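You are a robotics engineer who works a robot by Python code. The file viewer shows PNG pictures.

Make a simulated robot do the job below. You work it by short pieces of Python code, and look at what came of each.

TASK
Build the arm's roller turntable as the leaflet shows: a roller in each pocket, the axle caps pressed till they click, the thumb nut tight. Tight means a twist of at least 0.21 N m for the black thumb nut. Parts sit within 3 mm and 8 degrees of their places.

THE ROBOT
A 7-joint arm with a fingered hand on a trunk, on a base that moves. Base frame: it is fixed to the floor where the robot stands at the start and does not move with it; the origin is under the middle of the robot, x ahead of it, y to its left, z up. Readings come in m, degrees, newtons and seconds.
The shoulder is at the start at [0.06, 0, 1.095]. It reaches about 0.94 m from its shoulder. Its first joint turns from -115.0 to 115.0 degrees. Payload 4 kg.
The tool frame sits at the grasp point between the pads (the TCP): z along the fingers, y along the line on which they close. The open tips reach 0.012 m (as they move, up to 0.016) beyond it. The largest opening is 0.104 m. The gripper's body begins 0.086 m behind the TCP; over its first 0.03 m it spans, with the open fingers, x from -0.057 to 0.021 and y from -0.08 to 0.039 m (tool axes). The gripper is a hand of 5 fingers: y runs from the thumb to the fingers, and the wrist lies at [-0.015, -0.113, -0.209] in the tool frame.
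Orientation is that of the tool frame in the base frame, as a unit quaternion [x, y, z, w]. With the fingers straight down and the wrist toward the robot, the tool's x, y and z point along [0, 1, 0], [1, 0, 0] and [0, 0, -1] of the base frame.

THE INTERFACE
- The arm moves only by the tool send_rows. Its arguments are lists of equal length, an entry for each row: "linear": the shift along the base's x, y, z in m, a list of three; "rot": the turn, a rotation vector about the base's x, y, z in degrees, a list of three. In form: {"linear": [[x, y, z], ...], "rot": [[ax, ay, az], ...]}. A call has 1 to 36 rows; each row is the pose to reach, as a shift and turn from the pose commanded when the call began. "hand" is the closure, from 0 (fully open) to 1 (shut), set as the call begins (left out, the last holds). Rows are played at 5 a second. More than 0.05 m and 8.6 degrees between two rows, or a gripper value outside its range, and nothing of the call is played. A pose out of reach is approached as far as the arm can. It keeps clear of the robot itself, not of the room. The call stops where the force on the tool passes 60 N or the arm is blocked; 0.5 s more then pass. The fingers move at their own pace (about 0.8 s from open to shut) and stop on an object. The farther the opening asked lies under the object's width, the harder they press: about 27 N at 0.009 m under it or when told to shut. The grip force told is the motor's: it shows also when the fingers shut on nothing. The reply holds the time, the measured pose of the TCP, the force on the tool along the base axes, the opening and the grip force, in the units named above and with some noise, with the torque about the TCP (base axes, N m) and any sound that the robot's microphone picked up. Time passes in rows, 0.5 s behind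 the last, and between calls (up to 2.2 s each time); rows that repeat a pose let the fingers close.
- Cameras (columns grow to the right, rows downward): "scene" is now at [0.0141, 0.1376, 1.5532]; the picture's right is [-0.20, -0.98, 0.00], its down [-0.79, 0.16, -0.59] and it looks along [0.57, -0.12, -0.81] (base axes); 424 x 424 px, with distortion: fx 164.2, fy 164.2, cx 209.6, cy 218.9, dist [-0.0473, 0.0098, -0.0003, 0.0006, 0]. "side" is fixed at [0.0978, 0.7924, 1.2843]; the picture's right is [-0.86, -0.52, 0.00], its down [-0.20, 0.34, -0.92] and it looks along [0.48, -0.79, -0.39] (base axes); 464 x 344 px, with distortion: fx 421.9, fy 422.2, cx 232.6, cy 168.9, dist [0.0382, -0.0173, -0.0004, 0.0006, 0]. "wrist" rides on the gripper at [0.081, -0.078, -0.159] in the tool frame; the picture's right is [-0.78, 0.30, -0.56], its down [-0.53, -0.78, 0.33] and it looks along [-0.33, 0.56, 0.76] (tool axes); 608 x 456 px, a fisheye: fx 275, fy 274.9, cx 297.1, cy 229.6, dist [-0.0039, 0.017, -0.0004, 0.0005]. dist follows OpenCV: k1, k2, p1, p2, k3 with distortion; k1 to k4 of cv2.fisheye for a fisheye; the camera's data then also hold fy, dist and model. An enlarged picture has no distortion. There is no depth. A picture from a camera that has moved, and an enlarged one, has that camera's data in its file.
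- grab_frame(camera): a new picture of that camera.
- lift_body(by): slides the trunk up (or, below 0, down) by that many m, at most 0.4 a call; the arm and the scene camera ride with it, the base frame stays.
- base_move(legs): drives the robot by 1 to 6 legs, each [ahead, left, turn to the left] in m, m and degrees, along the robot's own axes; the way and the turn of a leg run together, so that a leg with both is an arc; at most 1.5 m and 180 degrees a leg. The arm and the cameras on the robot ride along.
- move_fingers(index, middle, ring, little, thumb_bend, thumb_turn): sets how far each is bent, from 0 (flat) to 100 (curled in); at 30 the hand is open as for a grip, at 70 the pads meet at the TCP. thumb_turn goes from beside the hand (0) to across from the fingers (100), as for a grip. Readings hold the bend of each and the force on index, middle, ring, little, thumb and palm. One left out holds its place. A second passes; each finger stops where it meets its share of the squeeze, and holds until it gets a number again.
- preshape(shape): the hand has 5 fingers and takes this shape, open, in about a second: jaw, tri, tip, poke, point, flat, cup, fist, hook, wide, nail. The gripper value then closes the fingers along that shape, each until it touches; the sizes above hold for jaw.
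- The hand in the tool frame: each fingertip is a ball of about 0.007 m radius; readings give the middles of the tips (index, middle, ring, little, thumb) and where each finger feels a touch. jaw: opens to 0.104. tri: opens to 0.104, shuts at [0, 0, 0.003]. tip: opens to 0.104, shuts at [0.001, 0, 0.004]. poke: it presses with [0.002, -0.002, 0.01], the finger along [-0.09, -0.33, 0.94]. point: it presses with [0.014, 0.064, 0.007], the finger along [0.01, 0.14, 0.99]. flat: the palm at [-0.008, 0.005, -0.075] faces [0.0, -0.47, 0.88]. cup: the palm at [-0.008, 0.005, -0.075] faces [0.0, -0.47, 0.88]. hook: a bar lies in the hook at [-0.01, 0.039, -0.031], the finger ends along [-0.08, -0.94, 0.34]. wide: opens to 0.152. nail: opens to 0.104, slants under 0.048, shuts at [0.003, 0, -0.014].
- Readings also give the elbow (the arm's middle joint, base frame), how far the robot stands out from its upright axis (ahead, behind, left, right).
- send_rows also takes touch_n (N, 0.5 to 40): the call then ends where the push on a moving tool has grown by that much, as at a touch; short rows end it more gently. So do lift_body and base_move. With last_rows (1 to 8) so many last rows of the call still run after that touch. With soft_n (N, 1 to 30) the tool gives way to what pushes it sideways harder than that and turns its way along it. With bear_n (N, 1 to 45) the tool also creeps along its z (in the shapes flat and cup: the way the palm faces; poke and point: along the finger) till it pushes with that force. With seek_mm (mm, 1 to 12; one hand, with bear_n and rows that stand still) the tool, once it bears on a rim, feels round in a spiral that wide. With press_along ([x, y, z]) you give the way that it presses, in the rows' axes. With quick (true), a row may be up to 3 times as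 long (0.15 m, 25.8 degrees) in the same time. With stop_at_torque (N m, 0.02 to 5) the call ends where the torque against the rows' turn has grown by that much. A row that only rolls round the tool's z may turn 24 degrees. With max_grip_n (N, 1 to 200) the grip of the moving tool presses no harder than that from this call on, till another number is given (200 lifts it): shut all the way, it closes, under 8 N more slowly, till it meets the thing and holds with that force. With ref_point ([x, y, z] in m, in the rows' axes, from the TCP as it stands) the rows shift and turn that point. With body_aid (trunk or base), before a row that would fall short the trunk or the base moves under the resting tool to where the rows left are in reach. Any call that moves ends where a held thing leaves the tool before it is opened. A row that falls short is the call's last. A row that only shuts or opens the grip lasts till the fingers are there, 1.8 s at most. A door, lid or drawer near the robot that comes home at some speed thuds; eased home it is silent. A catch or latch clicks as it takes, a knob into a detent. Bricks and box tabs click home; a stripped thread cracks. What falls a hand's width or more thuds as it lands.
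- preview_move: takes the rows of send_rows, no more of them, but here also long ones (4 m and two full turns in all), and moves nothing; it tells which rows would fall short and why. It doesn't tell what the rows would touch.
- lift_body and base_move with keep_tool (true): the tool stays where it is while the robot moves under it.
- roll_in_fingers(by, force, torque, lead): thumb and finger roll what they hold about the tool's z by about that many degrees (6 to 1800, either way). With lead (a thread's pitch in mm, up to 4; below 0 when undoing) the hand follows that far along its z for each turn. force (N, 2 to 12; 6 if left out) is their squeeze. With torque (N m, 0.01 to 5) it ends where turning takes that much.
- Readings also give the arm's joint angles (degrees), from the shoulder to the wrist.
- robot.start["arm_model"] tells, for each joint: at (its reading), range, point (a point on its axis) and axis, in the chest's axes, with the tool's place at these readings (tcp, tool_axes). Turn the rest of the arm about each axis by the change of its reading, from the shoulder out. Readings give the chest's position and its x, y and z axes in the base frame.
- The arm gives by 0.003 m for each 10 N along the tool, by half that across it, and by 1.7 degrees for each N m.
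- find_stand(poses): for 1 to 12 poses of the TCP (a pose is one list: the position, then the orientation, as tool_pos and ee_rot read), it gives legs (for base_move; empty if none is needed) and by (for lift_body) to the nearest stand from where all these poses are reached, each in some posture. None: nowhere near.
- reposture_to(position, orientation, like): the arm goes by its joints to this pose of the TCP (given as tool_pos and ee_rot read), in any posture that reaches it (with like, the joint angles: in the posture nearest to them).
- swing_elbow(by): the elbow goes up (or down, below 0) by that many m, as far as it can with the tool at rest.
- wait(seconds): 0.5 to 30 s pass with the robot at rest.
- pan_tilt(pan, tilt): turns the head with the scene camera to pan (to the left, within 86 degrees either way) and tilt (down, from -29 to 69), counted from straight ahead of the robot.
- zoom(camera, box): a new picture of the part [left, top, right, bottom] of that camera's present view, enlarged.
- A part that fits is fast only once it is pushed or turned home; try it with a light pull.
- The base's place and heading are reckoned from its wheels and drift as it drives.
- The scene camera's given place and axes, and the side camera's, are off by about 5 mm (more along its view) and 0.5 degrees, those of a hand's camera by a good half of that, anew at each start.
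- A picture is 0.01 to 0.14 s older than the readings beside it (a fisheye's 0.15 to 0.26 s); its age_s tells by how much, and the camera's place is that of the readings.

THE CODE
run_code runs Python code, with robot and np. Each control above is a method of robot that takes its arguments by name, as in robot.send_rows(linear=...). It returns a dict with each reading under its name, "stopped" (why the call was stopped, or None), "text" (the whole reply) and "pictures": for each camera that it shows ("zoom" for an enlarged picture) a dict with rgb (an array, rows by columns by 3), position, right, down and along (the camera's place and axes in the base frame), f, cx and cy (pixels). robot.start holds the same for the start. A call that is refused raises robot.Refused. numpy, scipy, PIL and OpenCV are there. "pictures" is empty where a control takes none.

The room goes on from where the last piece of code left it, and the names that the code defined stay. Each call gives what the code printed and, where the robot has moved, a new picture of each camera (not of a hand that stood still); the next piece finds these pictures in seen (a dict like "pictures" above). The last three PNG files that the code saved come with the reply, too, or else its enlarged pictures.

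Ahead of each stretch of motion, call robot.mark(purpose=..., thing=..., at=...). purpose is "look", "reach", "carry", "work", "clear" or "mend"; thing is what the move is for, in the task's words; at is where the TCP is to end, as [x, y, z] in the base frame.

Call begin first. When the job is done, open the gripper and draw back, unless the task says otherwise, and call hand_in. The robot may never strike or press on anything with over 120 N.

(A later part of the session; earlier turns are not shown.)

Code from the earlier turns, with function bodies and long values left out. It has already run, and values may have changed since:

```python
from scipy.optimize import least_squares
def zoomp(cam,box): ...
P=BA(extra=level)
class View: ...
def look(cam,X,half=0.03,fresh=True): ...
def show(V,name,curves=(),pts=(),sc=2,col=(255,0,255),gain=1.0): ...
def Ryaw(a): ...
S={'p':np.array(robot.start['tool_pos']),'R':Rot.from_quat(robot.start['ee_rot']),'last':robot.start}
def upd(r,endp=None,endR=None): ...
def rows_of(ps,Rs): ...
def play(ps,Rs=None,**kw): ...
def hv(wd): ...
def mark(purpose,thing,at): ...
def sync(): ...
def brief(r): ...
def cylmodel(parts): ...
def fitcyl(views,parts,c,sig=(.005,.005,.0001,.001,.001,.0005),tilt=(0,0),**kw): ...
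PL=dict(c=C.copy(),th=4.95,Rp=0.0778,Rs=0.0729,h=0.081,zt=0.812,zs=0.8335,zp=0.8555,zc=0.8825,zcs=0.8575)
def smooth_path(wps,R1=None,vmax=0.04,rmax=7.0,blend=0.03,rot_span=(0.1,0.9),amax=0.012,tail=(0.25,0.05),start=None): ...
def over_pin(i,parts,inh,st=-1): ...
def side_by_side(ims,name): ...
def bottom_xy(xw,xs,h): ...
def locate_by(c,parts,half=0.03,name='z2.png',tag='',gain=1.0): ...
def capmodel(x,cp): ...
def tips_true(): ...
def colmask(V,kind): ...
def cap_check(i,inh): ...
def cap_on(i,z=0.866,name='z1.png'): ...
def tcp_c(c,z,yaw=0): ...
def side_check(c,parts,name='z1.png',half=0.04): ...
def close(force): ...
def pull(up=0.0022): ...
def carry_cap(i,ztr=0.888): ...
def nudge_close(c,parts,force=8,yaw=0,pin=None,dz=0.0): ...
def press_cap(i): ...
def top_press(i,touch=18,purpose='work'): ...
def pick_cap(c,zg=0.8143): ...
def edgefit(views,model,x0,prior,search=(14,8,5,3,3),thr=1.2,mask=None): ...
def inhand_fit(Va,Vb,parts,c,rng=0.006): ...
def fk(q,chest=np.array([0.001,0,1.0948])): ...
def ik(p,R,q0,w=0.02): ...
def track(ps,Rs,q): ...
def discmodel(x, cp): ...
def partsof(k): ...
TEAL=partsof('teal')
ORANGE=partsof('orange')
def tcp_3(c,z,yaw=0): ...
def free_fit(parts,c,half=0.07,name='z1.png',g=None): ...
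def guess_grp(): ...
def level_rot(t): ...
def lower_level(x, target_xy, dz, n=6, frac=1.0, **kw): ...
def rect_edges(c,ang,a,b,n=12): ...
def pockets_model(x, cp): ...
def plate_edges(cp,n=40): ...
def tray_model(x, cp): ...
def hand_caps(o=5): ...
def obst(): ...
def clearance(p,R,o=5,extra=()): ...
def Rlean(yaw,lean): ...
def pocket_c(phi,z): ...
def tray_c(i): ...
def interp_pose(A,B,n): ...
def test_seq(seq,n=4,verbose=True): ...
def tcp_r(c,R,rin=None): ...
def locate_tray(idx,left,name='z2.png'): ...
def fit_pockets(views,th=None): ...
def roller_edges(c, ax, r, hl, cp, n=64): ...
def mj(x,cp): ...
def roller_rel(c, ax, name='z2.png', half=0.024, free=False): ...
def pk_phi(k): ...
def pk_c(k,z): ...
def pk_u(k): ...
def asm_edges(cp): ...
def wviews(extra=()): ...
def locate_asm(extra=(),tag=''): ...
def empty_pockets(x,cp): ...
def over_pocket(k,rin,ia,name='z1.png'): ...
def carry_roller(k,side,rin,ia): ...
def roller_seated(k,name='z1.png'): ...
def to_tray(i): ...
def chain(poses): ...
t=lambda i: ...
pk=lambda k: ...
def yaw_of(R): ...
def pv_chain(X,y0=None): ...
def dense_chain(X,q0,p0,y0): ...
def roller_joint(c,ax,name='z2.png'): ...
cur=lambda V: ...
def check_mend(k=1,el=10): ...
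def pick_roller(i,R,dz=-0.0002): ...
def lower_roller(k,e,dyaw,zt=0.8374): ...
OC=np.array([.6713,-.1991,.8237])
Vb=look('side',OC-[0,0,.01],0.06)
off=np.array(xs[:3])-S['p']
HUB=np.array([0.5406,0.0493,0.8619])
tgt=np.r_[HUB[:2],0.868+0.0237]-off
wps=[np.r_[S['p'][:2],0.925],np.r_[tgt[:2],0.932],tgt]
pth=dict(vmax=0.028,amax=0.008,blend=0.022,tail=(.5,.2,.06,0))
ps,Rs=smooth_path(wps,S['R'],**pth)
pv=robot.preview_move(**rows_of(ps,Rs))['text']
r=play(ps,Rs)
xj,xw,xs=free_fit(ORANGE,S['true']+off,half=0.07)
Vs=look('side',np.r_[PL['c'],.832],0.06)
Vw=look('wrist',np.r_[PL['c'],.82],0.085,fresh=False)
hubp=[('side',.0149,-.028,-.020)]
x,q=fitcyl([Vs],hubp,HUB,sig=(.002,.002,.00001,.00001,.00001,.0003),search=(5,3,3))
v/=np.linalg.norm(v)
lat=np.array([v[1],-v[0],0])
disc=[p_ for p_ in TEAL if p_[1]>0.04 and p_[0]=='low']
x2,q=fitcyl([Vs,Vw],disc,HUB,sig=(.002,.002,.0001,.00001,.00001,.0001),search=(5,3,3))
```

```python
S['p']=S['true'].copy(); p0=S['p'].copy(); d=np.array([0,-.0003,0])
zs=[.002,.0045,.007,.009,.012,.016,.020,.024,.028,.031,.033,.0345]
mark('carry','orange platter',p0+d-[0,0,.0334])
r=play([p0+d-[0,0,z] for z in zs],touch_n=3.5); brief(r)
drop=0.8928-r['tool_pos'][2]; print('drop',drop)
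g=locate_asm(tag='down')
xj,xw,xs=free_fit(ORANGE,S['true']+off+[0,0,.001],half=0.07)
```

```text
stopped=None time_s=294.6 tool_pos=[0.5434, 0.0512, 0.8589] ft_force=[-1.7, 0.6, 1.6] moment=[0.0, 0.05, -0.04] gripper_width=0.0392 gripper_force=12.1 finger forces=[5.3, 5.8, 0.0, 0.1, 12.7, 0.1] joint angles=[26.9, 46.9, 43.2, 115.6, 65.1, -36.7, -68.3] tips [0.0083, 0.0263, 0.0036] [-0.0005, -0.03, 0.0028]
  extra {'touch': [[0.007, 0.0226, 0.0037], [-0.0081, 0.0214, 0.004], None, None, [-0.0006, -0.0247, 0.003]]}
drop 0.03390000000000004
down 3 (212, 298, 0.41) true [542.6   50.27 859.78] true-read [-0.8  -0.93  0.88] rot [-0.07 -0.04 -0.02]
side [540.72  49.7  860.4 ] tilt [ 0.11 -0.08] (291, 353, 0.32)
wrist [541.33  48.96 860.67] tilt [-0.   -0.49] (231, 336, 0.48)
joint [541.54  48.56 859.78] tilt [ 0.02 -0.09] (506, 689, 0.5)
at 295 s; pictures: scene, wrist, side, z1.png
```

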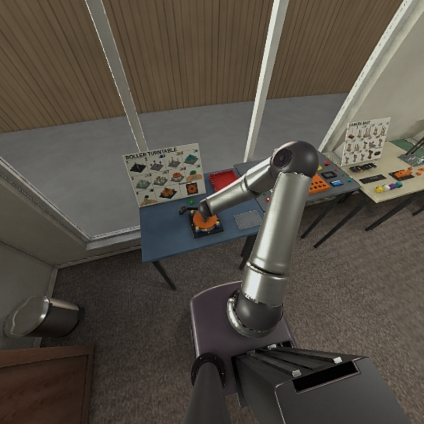

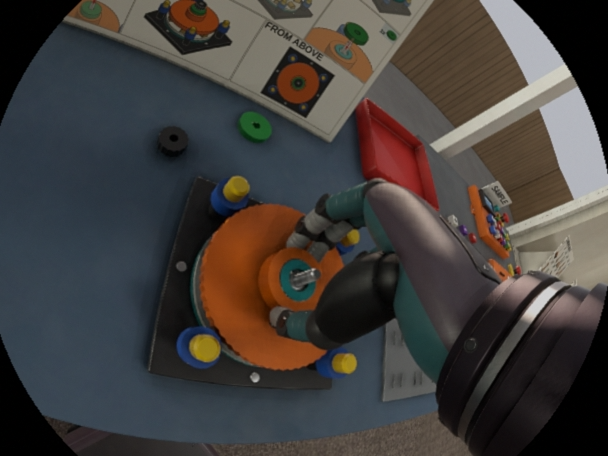

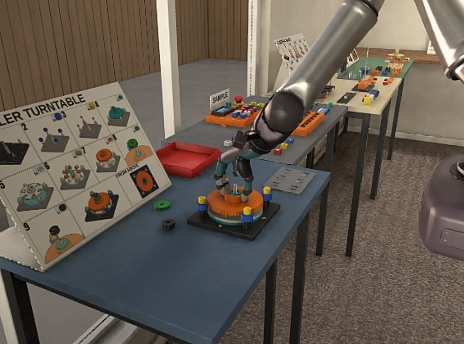

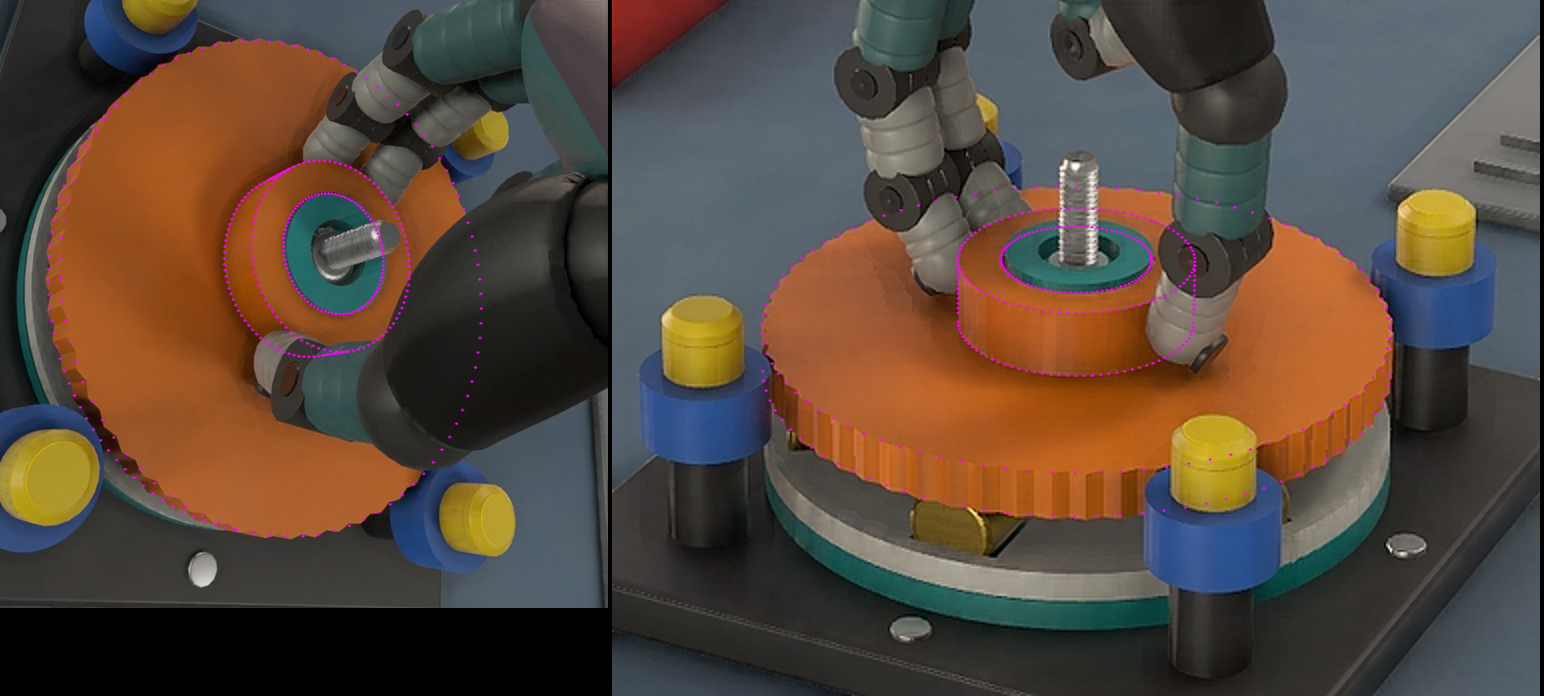

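```python
print(P['green'],P['nut'])
GREEN=[('top',.020,0,0),('top',.0045,0,0),('low',.020,-.008,0),('side',.020,-.007,-.001)]
GC=np.array([.7137,.1044,.8084])
Vw=look('wrist',GC,0.035,fresh=False); Vw.grp=S['g']; Vs=look('side',GC,0.03)
xg,q=fitcyl([Vw,Vs],GREEN,GC,sig=(.003,.003,.001,.0001,.0001,.0005),search=(14,8,5,3,3)); print('green',xg*1000,q)
NC=np.array([.6371,.1728,.8156]); NUT=[('top',.014,0,0),('low',.014,-.0096,0),('side',.014,-.009,-.001)]
Vw2=look('wrist',NC,0.03,fresh=False); Vw2.grp=S['g']; Vs2=look('side',NC-[0,0,.006],0.02)
xn,q=fitcyl([Vw2,Vs2],NUT,NC,sig=(.003,.003,.001,.0001,.0001,.0005),search=(14,8,5,3,3)); print('nut',xn*1000,q)
side_by_side([show(Vw,None,curves=[cylmodel(GREEN)(xg,Vw.pose()[1])[0]],sc=1,gain=1.3),show(Vs,None,curves=[cylmodel(GREEN)(xg,Vs.pose()[1])[0]],sc=2,gain=1.3)],'z1.png')
side_by_side([show(Vw2,None,curves=[cylmodel(NUT)(xn,Vw2.pose()[1])[0]],sc=1,gain=2),show(Vs2,None,curves=[cylmodel(NUT)(xn,Vs2.pose()[1])[0]],sc=2,gain=2)],'z2.png')
a=View('side',zoomp('side',[10,150,170,270])); show(a,'z3.png',sc=2)
```

```text
[0.7137 0.1044 0.8084] [0.6371 0.1728 0.8156]
green [713.5759 104.4277 808.1393   0.0041  -0.001   -0.1477] (389, 462, 0.3)
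nut [637.2956 172.664  815.213    0.0028  -0.0015   0.0841] (219, 308, 0.56)
at 295 s; pictures: z1.png, z2.png, z3.png
```

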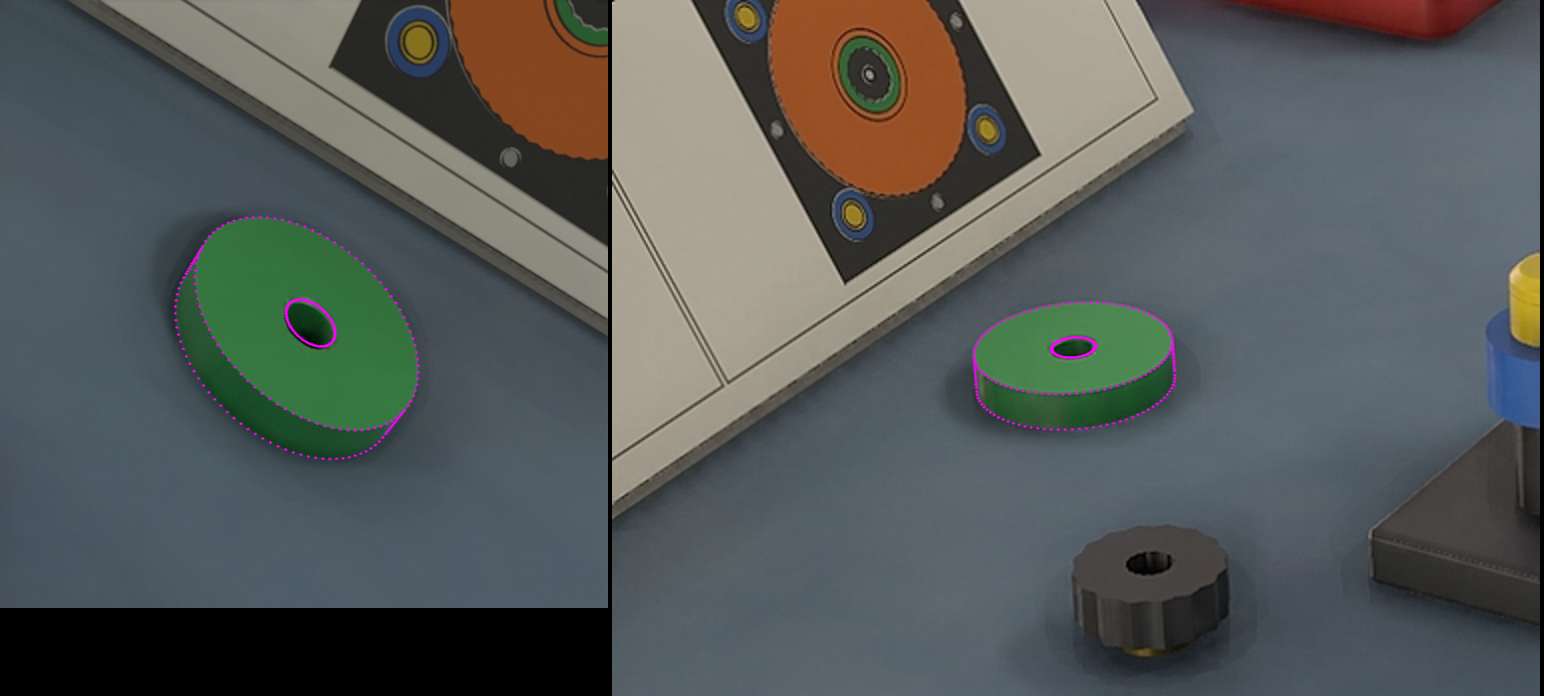

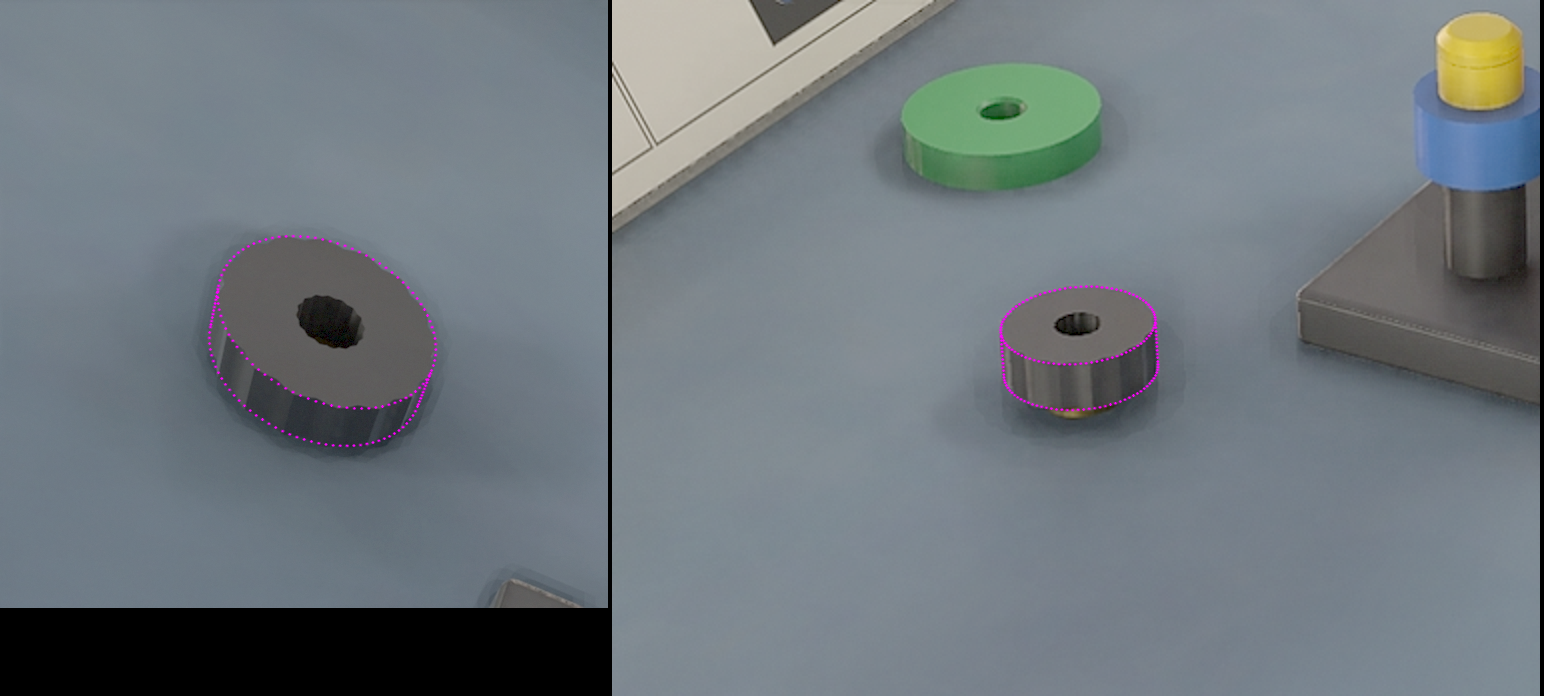

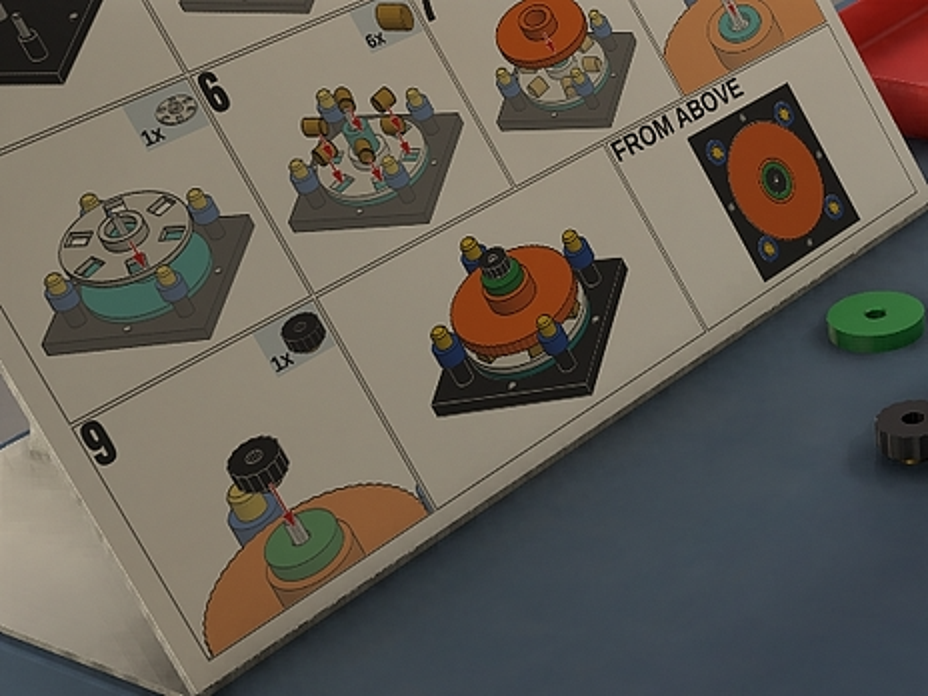

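```python
print([n for n in dir(Vs) if not n.startswith('_')])
Vs=look('side',GC,0.03)
def hitz(V,uv,z):
    f=lambda x:(V.proj(np.r_[x,z])[0]-np.array(uv))
    return least_squares(f,[.7,.1],x_scale=.001).x
for uv in [((1193-612)/2,113/2),((900-612)/2,320/2),(0,515/2)]:
    print(hitz(Vs,uv,0.803))
```

```text
['Rn', 'cam', 'cx', 'cy', 'dist', 'f', 'fish', 'g', 'onz', 'p', 'pose', 'proj', 'ray', 'rgb', 'tn']
[ 0.7704 -0.0038]
[0.7581 0.1068]
[0.7501 0.1968]
at 295 s; pictures: 1159_zoom.png
```

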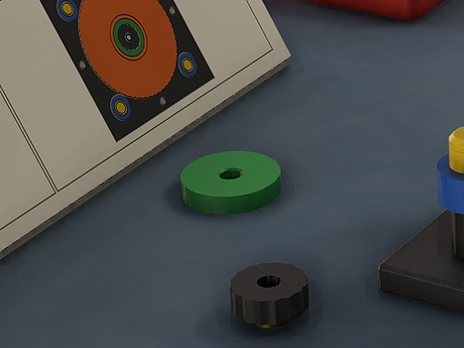

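```python
GC=np.array([.7136,.1044,.8081]); GREEN=[('top',.01985,0,0),('top',.0045,0,0),('low',.01985,-.008,0),('side',.01985,-.007,-.001)]
YW=-55; S['p']=S['true'].copy()
g2=np.r_[GC[:2],0.842]; wps=[np.r_[S['p'][:2],0.925],np.r_[g2[:2],0.905],g2]
pth=dict(vmax=0.035,amax=0.01,blend=0.022,tail=(.3,.05),rot_span=(0.25,0.9))
ps,Rs=smooth_path(wps,Ryaw(YW),**pth); print(np.array(ps).round(3))
pv=robot.preview_move(**rows_of(ps,Rs))['text']; print(pv); assert pv.startswith('every')
mark('clear','orange platter',wps[0])
r=play([S['p']],hand=hv(0.056)); brief(r)
ps,Rs=smooth_path(wps,Ryaw(YW),**pth)
mark('reach','green washer',GC)
r=play(ps,Rs); brief(r)
r=robot.preshape(shape='nail'); upd(r); brief(r); print(r['fingertips'])
q=locate_by(GC,GREEN,half=0.035,tag='washer',gain=1.3)
side_check(GC,GREEN,half=0.05)
Vb=look('side',np.r_[PL['c'],.845],0.065); xs,q=fitcyl([Vb],ORANGE,np.r_[HUB[:2],.860],sig=(.0004,.0004,.002,.03,.03,.000001),search=(8,5,3,3)); print('platter',xs*1000,q)
show(Vb,'z3.png',curves=[cylmodel(ORANGE)(xs,Vb.pose()[1])[0]],sc=2)
```

```text
[[0.543 0.05  0.868]
 [0.543 0.05  0.884]
 [0.543 0.05  0.907]
 [0.561 0.056 0.923]
 [0.587 0.064 0.92 ]
 [0.614 0.073 0.917]
 [0.64  0.081 0.914]
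 [0.666 0.089 0.911]
 [0.692 0.098 0.907]
 [0.712 0.104 0.892]
 [0.714 0.104 0.869]
 [0.714 0.104 0.853]
 [0.714 0.104 0.845]
 [0.714 0.104 0.842]
 [0.714 0.104 0.842]]
every row is in reach
fingertips at the last pose, as now bent (base frame): [[0.736, 0.088, 0.835], [0.721, 0.078, 0.835], [0.691, 0.094, 0.904], [0.68, 0.088, 0.909], [0.697, 0.129, 0.836]]
stopped=None time_s=296.1 tool_pos=[0.5434, 0.0495, 0.857] ft_force=[0.3, 0.0, 3.5] moment=[0.0, 0.1, -0.03] gripper_width=0.0572 gripper_force=9.8 finger forces=[0.1, 0.9, 0.0, 0.0, 3.0, 0.1] joint angles=[27.5, 47.4, 43.9, 115.6, 64.9, -37.2, -68.5] tips [0.0092, 0.0337, 0.0036] [0.0007, -0.0367, 0.0031]
  extra {'mean force': [-0.36, 0.3, 2.7], 'touch': [None, [-0.0118, 0.0356, 0.0119], None, None, [0.0045, -0.0407, 0.0121]]}
stopped=None time_s=299.6 tool_pos=[0.713, 0.1068, 0.8385] ft_force=[0.3, 0.1, 0.6] moment=[-0.01, -0.01, 0.0] gripper_width=0.0557 gripper_force=0.1 finger forces=[0.0, 0.0, 0.0, 0.1, 0.0, 0.0] joint angles=[-0.6, 70.4, 37.5, 59.7, 99.1, -69.0, -70.5] tips [0.0088, 0.0344, 0.0047] [0.0001, -0.0359, 0.0031]
stopped=None time_s=300.5 tool_pos=[0.7128, 0.1069, 0.8388] ft_force=[0.3, 0.1, 0.5] moment=[0.0, -0.01, -0.01] gripper_width=0.0944 gripper_force=0.0 finger forces=[0.0, 0.0, 0.1, 0.0, 0.1, 0.0] joint angles=[-0.6, 70.4, 37.5, 59.7, 99.1, -69.0, -70.5] tips [0.0012, 0.0541, 0.004] [0.0005, -0.058, 0.0014]
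[[0.0012, 0.0541, 0.004], [-0.0086, -0.0044, -0.0433], [-0.0246, -0.0068, -0.0554], [-0.0355, -0.0082, -0.0623], [0.0005, -0.058, 0.0014]]
washer true [712.4444 104.6766 839.7977] true-read [-0.36 -2.22  1.  ] (170, 223, 0.28)
platter [540.7669  49.5034 860.2988   0.8904   0.154    0.    ] (310, 357, 0.23)
at 305 s; pictures: scene, wrist, side, z2.png, z1.png, z3.png
```

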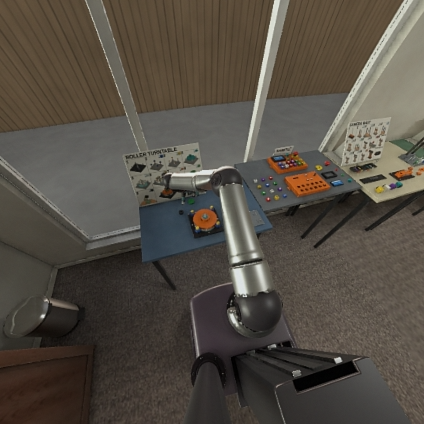

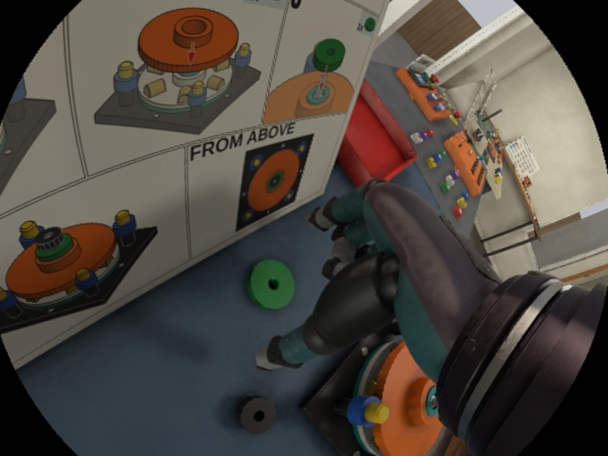

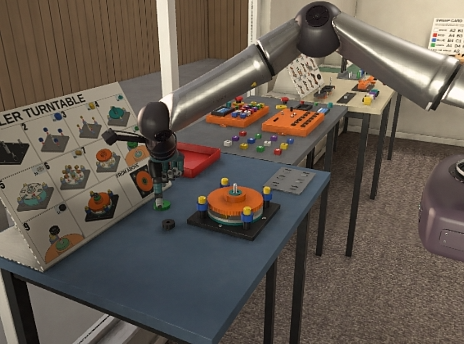

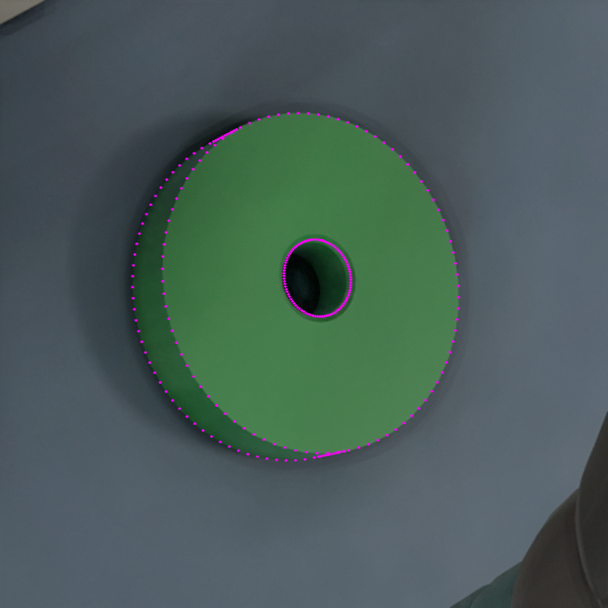

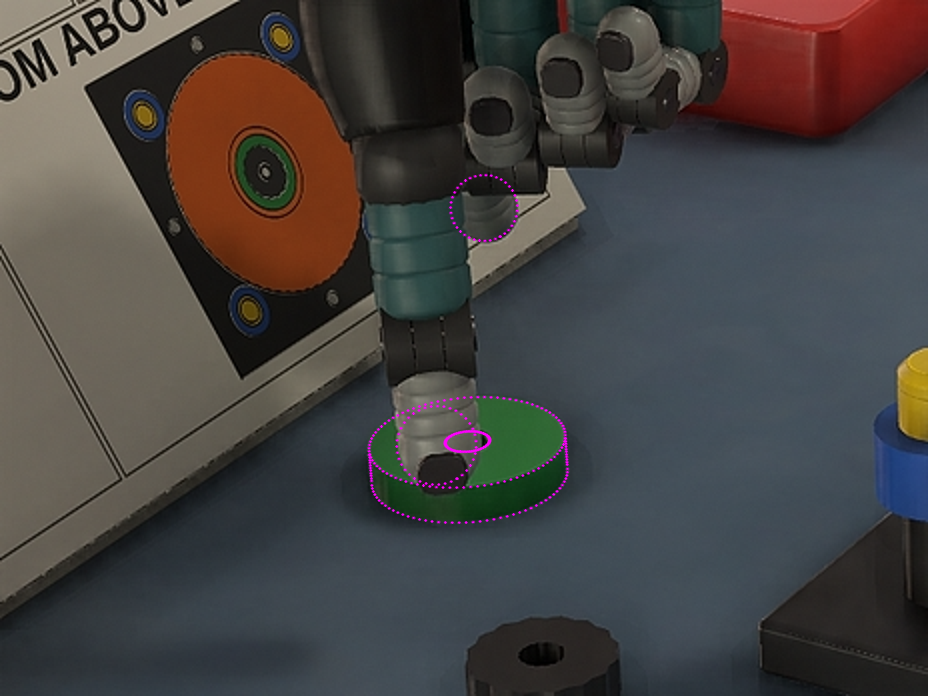

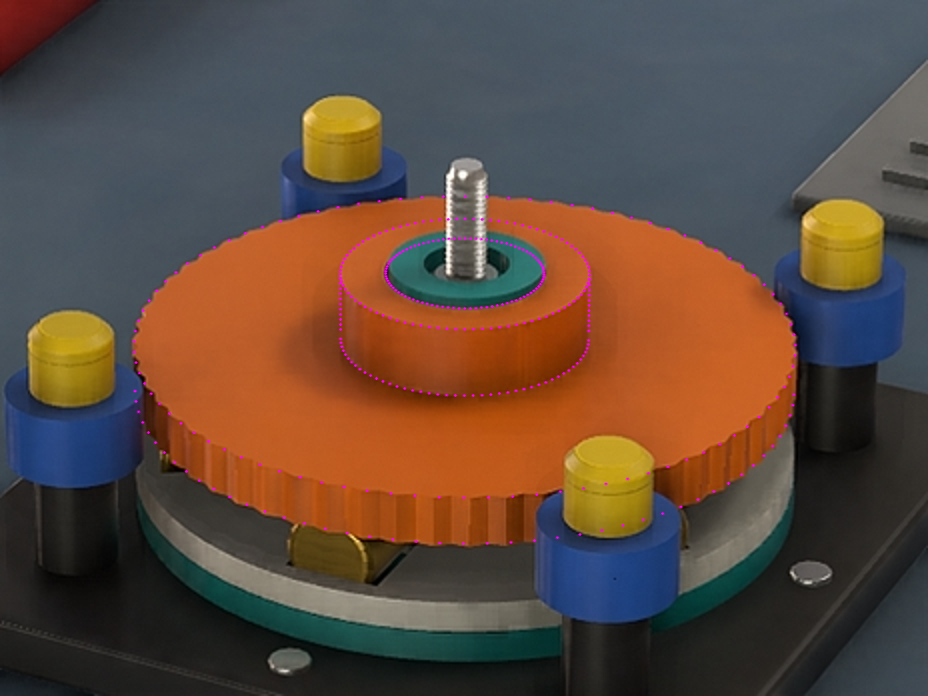

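```python
S['p']=S['true'].copy(); p0=S['p'].copy(); tgt=np.r_[(GC-Ryaw(YW).apply([0.0,-0.0006,0]))[:2],0.8225]; d=tgt-p0; print(d*1000)
mark('reach','green washer',tgt-[0,0,.01])
fs=(.25,.55,.8,.95,1,1)
r=play([p0+np.r_[d[:2]*min(1,f*2),d[2]*f] for f in fs],hand=hv(0.048)); brief(r); print(r['fingertips'],r['bend'])
q=locate_by(GC,GREEN,half=0.045,tag='washer',gain=1.3)
print('washer in hand',S['Rm'].inv().apply(GC-S['true'])*1000)
side_check(GC,GREEN,half=0.04)
```

```text
[  1.4998  -0.7681 -17.2977]
stopped=None time_s=307.1 tool_pos=[0.7149, 0.1039, 0.8211] ft_force=[0.5, -0.1, 0.8] moment=[0.02, 0.01, 0.02] gripper_width=0.0433 gripper_force=0.0 finger forces=[0.0, 0.0, 0.0, 0.1, 0.0, 0.0] joint angles=[-0.8, 72.3, 36.8, 59.0, 98.3, -67.9, -69.7] tips [0.0009, 0.0288, -0.0137] [0.0015, -0.0284, -0.0143]
[[0.0009, 0.0288, -0.0137], [-0.0087, -0.0047, -0.0478], [-0.0245, -0.0068, -0.0554], [-0.0368, -0.0077, -0.0623], [0.0015, -0.0284, -0.0143]] [62.0, 93.0, 96.0, 97.0, 40.0, 100.0]
washer true [713.4554 103.1033 821.7296] true-read [-1.44 -0.8   0.63] (152, 208, 0.33)
washer in hand [ 0.9725 -0.9859 13.6217]
at 307 s; pictures: scene, wrist, side, z2.png, z1.png
```

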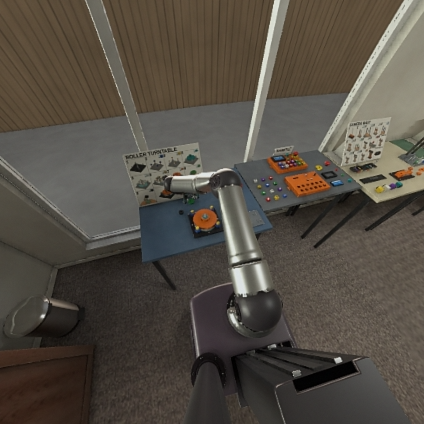

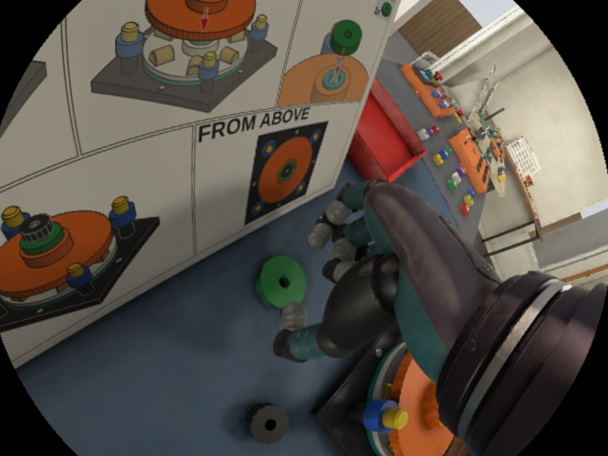

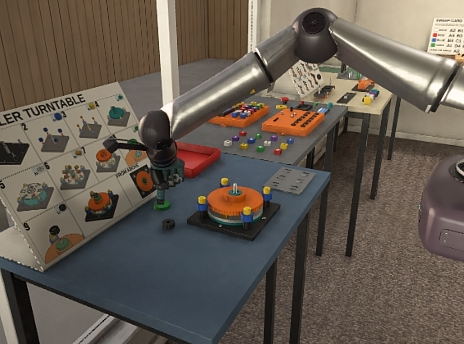

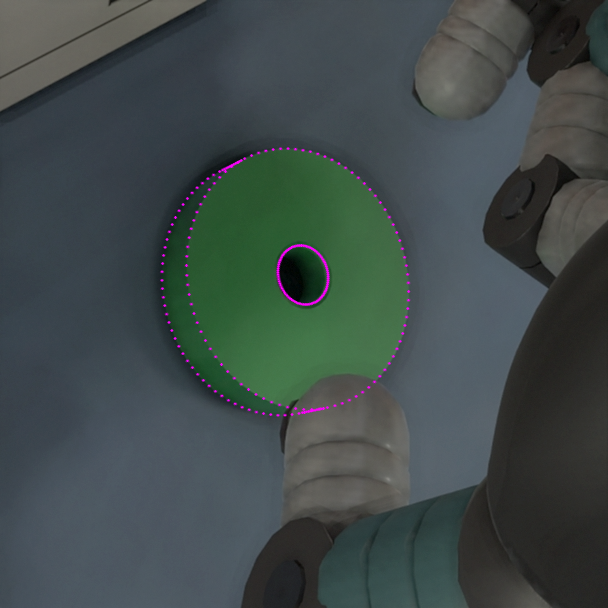

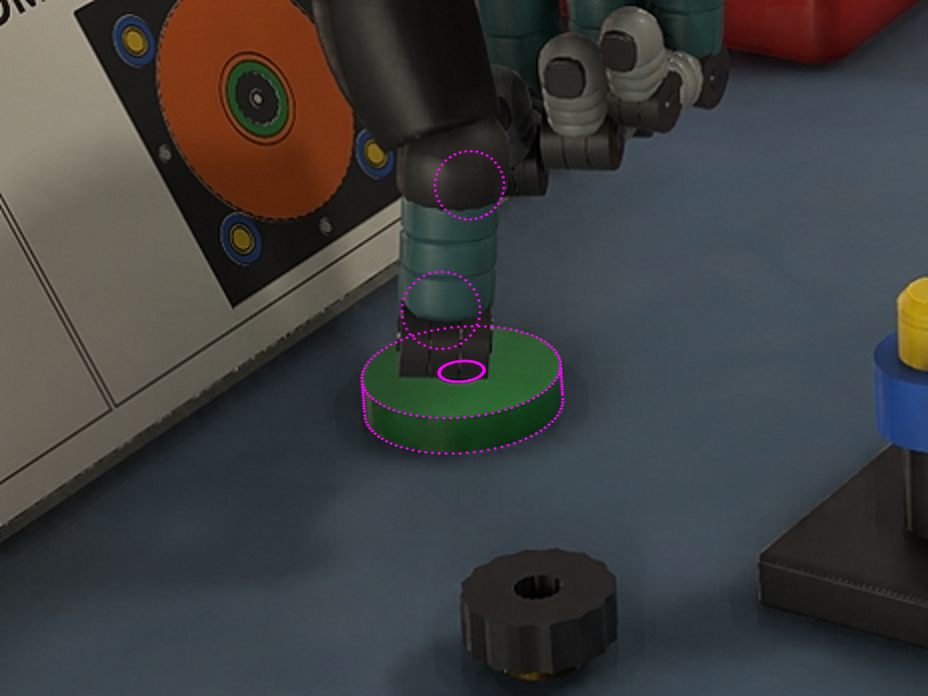

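```python
PIN_N=np.array([.0012,.0001,0]); S['p']=S['true'].copy(); p0=S['p'].copy(); tgt=np.r_[(GC-Ryaw(YW).apply(PIN_N))[:2],0.7985]; d=tgt-p0; print(d*1000)
mark('reach','green washer',tgt-[0,0,.004])
fs=(.2,.45,.7,.9,.98,1,1)
r=play([p0+np.r_[d[:2]*min(1,f*2),d[2]*f] for f in fs],touch_n=3); brief(r); print(r['fingertips'],r['bend'])
q=locate_by(GC,GREEN,half=0.045,tag='washer',gain=1.3)
print('washer in hand',S['Rm'].inv().apply(GC-S['true'])*1000)
side_check(GC,GREEN,half=0.04)
```

```text
[ -0.8957   0.6903 -23.2296]
stopped=None time_s=308.7 tool_pos=[0.7155, 0.1063, 0.7972] ft_force=[0.1, 0.9, 0.0] moment=[0.03, -0.01, 0.03] gripper_width=0.0473 gripper_force=0.2 finger forces=[0.1, 0.0, 0.0, 0.1, 0.0, 0.1] joint angles=[-1.5, 74.7, 36.1, 57.9, 97.2, -66.8, -68.4] tips [0.0005, 0.0315, -0.014] [0.0011, -0.0304, -0.014]
[[0.0005, 0.0315, -0.014], [-0.0091, -0.0039, -0.0466], [-0.025, -0.0066, -0.0554], [-0.0368, -0.0077, -0.0623], [0.0011, -0.0304, -0.014]] [60.0, 93.0, 95.0, 96.0, 39.0, 100.0]
washer true [713.5821 104.2141 799.3708] true-read [-1.92 -2.09  2.17] (156, 212, 0.32)
washer in hand [ 0.0594 -0.1325 -8.73  ]
at 309 s; pictures: scene, wrist, side, z2.png, z1.png
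```

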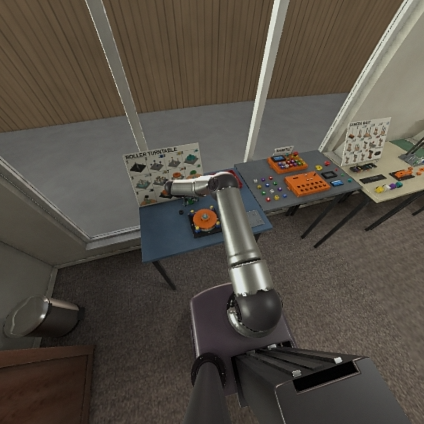

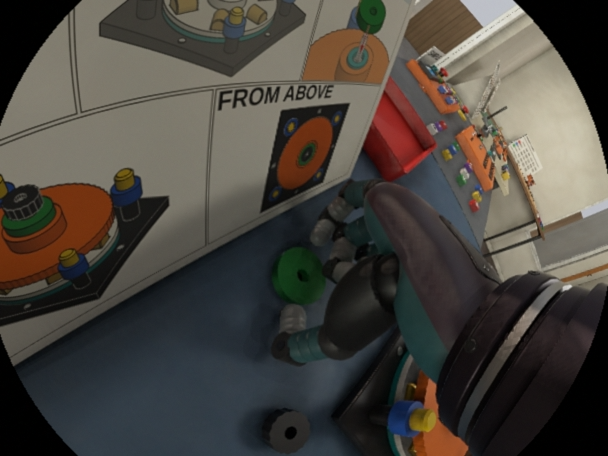

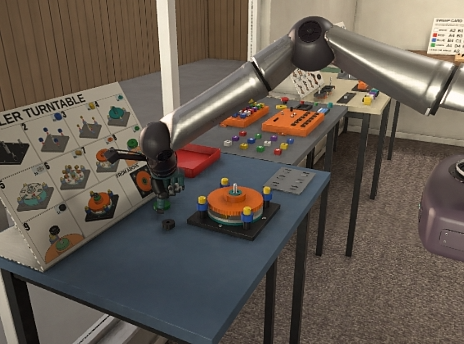

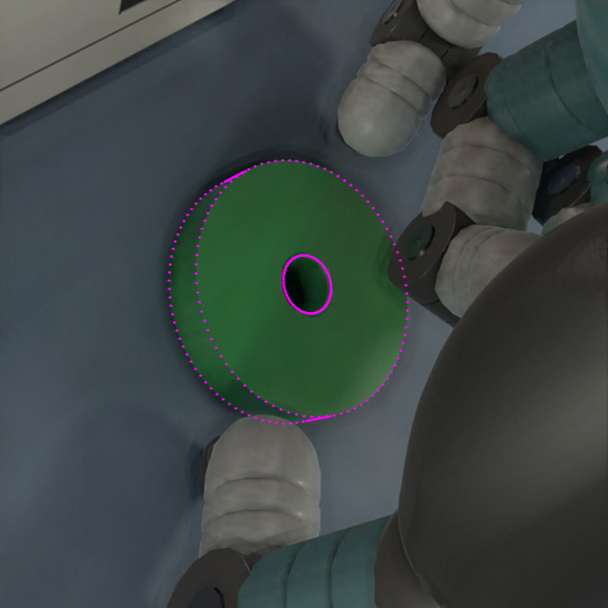

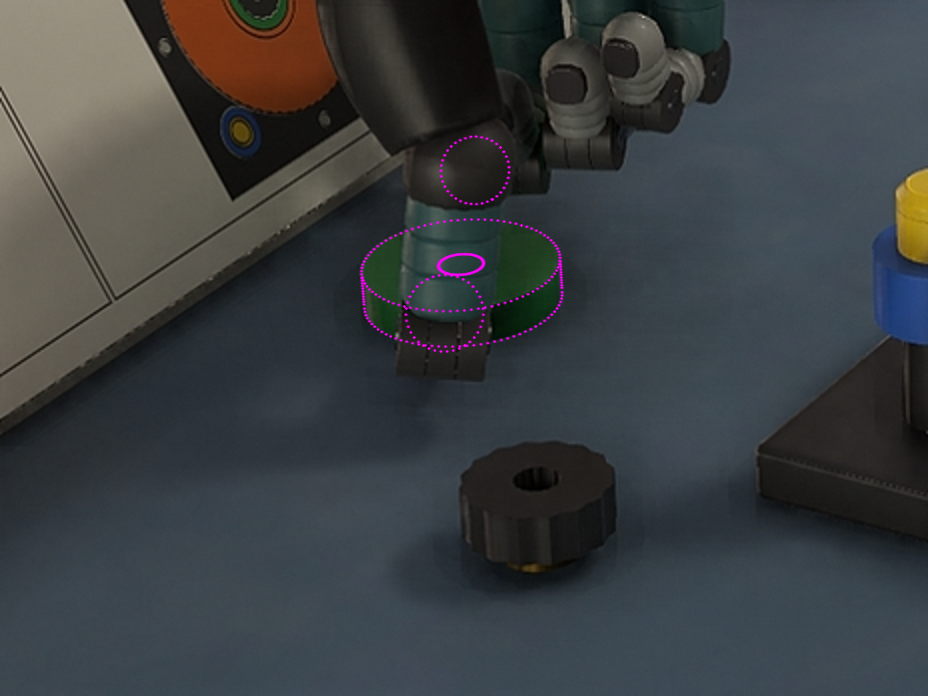

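```python
S['p']=S['true'].copy(); p0=S['p'].copy(); tgt=p0+Ryaw(YW).apply([-.0008,-.0003,0])-[0,0,.003]
mark('reach','green washer',tgt-[0,0,.002])
r=play([tgt]*5,bear_n=3); brief(r); print(r['fingertips'],r['text'][:300])
if r['ft_force'][2]>1.2 or r.get('mean force',[0,0,0])[2]>1.2:
    r=play([S['p']]*3,hand=1.0,max_grip_n=5,bear_n=3); brief(r); print(r['fingertips'])
q=locate_by(GC,GREEN,half=0.045,tag='washer',gain=1.3)
print('washer in hand',S['Rm'].inv().apply(GC-S['true'])*1000)
side_check(GC,GREEN,half=0.04)
```

```text
stopped=None time_s=309.9 tool_pos=[0.7146, 0.1046, 0.7947] ft_force=[1.5, 0.4, 3.7] moment=[0.09, 0.07, -0.06] gripper_width=0.0477 gripper_force=0.0 finger forces=[0.2, 0.0, 0.1, 0.0, 4.4, 0.1] joint angles=[-1.5, 75.2, 36.0, 57.6, 97.1, -66.5, -68.3] tips [0.0005, 0.0315, -0.014] [0.0011, -0.0304, -0.014]
  extra {'mean force': [0.69, 0.18, 3.27], 'touch': [None, None, None, None, [-0.0011, -0.0264, -0.0065]]}
[[0.0005, 0.0315, -0.014], [-0.0091, -0.0039, -0.0466], [-0.025, -0.0066, -0.0554], [-0.0368, -0.0077, -0.0623], [0.0011, -0.0304, -0.014]] time_s: 309.9
tool_pos: [0.7146, 0.1046, 0.7947]
ee_rot: [0.953, 0.302, -0.002, 0.001]
ft_force: [1.5, 0.4, 3.7]
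mean force: [0.69, 0.18, 3.27]
moment: [0.09, 0.07, -0.06]
gripper_width: 0.0477
gripper_force: 0.0
shape: nail
bend: [60.0, 93.0, 95.0, 96.0, 39.0, 100.0]
finger forces: [0.2, 0.0, 0.1, 
stopped=None time_s=311.2 tool_pos=[0.7137, 0.1041, 0.7925] ft_force=[1.4, -0.3, 2.1] moment=[-0.03, -0.03, 0.02] gripper_width=0.0362 gripper_force=5.2 finger forces=[5.2, 0.0, 0.0, 0.1, 3.2, 0.1] joint angles=[-1.5, 75.2, 35.9, 57.8, 96.9, -66.4, -68.1] tips [0.0017, 0.0251, -0.0139] [0.0008, -0.0265, -0.0145]
  extra {'mean force': [0.19, -0.33, 2.18], 'touch': [[0.0035, 0.0196, -0.0108], None, None, None, [0.0012, -0.02, -0.0151]]}
[[0.0017, 0.0251, -0.0139], [-0.009, -0.0033, -0.051], [-0.0249, -0.007, -0.059], [-0.0358, -0.0081, -0.065], [0.0008, -0.0265, -0.0145]]
washer true [712.432  103.7622 793.579 ] true-read [-1.27 -0.34  1.08] (145, 211, 0.42)
washer in hand [  1.2116   0.1896 -14.5302]
at 311 s; pictures: scene, wrist, side, z2.png, z1.png
```

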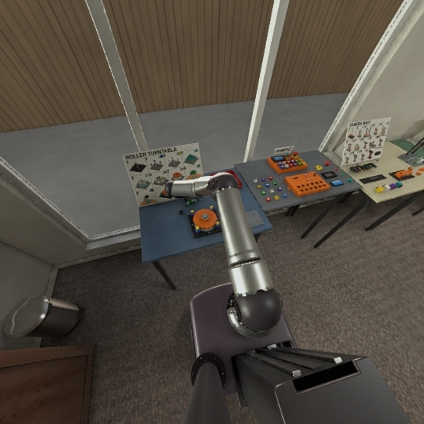

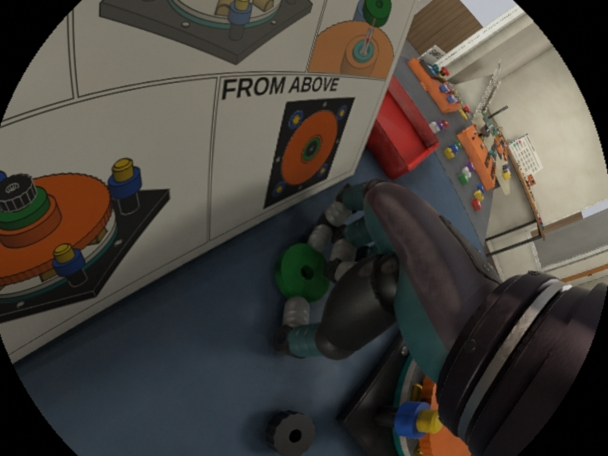

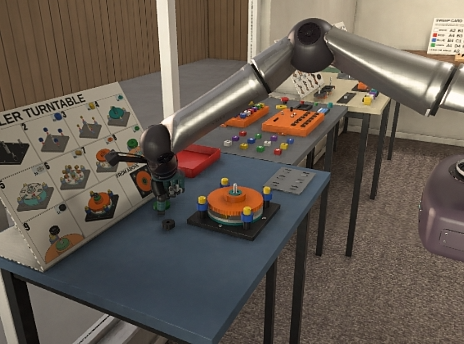

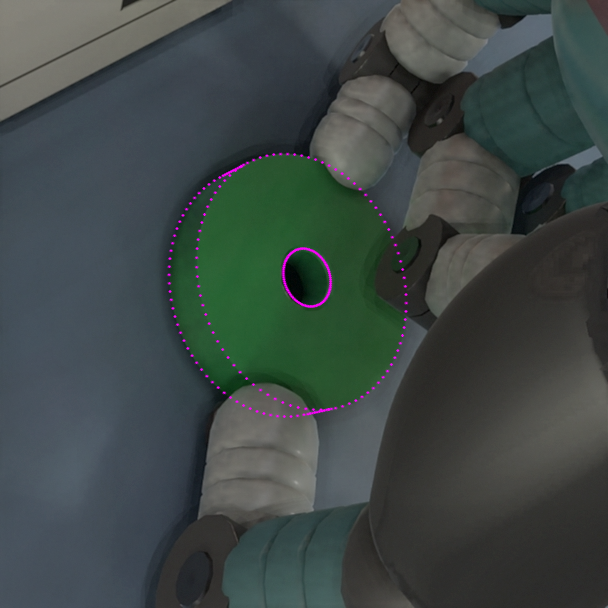

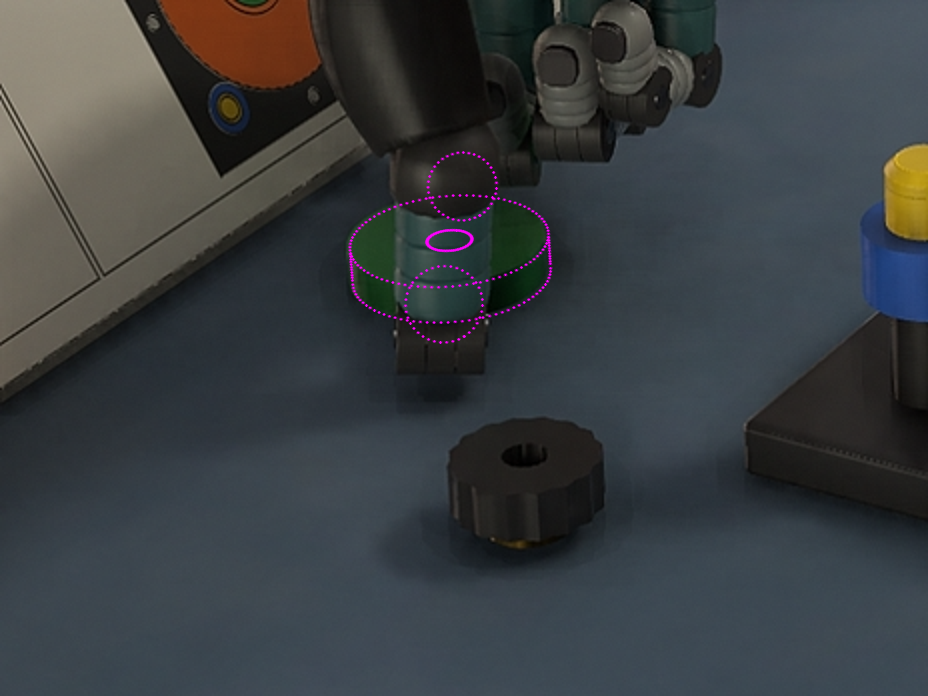

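```python
S['p']=S['true'].copy(); WIN=np.array([.0012,-.0003,-.0145]); YT=0; R1=Ryaw(YT)
TH=np.r_[PL['c'],0.883]; tgt=np.r_[TH[:2],0.887+0.008]-R1.apply(WIN)
lift=[S['p']+[0,0,z] for z in (.004,.012,.020)]
p_save=S['p'].copy(); S['p']=lift[-1]
wps=[np.r_[p_save[:2],0.885],np.r_[tgt[:2]+[.012,.004],0.899],tgt]; pth=dict(vmax=0.026,amax=0.013,blend=0.025,tail=(.45,.2,.06,0),rot_span=(0.15,0.85))
ps,Rs=smooth_path(wps,R1,**pth); S['p']=p_save; ps=lift+ps; Rs=[S['R']]*3+Rs
for p in ps: print('%.3f:%.3f'%(np.linalg.norm(p[:2]-TH[:2]),p[2]+.0065),end=' ')
pv=robot.preview_move(**rows_of(ps,Rs))['text']; print(pv); assert pv.startswith('every')
mark('carry','green washer',tgt-[0,0,.025])
r=play(ps,Rs); brief(r); print(r['fingertips'])
sync(); Vc=look('wrist',np.r_[PL['c'],.85],0.075,fresh=False); g=locate_asm([Vc],tag='over thread')
xj,xw,xs=free_fit(GREEN,S['true']+S['Rt'].apply(WIN),half=0.04)
```

```text
0.180:0.804 0.180:0.812 0.180:0.820 0.180:0.831 0.180:0.853 0.179:0.875 0.166:0.891 0.144:0.894 0.122:0.896 0.100:0.898 0.079:0.900 0.057:0.902 0.035:0.904 0.013:0.900 0.005:0.893 0.002:0.889 0.001:0.888 0.001:0.887 0.001:0.887 every row is in reach
fingertips at the last pose, as now bent (base frame): [[0.567, 0.051, 0.893], [0.539, 0.04, 0.93], [0.535, 0.024, 0.938], [0.534, 0.013, 0.945], [0.516, 0.05, 0.894]]
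stopped=None time_s=315.2 tool_pos=[0.5412, 0.05, 0.8786] ft_force=[-0.3, 0.0, 0.6] moment=[-0.01, -0.02, -0.01] gripper_width=0.0353 gripper_force=5.5 finger forces=[4.0, 0.1, 0.0, 0.0, 3.9, 0.0] joint angles=[30.8, 42.7, 44.2, 116.3, 67.9, -27.5, -80.0] tips [0.0017, 0.0251, -0.0139] [0.0022, -0.0258, -0.0145]
  extra {'touch': [[0.003, 0.0196, -0.0151], None, None, None, [0.0011, -0.0198, -0.0145]]}
[[0.0017, 0.0251, -0.0139], [-0.009, -0.002, -0.0572], [-0.0251, -0.0059, -0.0641], [-0.0365, -0.0056, -0.0688], [0.0022, -0.0258, -0.0145]]
over thread 5 (569, 696, 0.34) true [541.65  49.08 880.61] true-read [ 0.45 -0.92  2.01] rot [-0.12 -0.08  0.07]
side [542.26  49.06 893.  ] tilt [-0.06  0.38] (166, 239, 0.43)
wrist [542.88  49.83 891.71] tilt [ 0.36 -0.83] (159, 202, 0.43)
joint [542.03  50.56 893.15] tilt [ 0.97 -1.43] (278, 440, 0.61)
at 315 s; pictures: scene, wrist, side, z1.png
```

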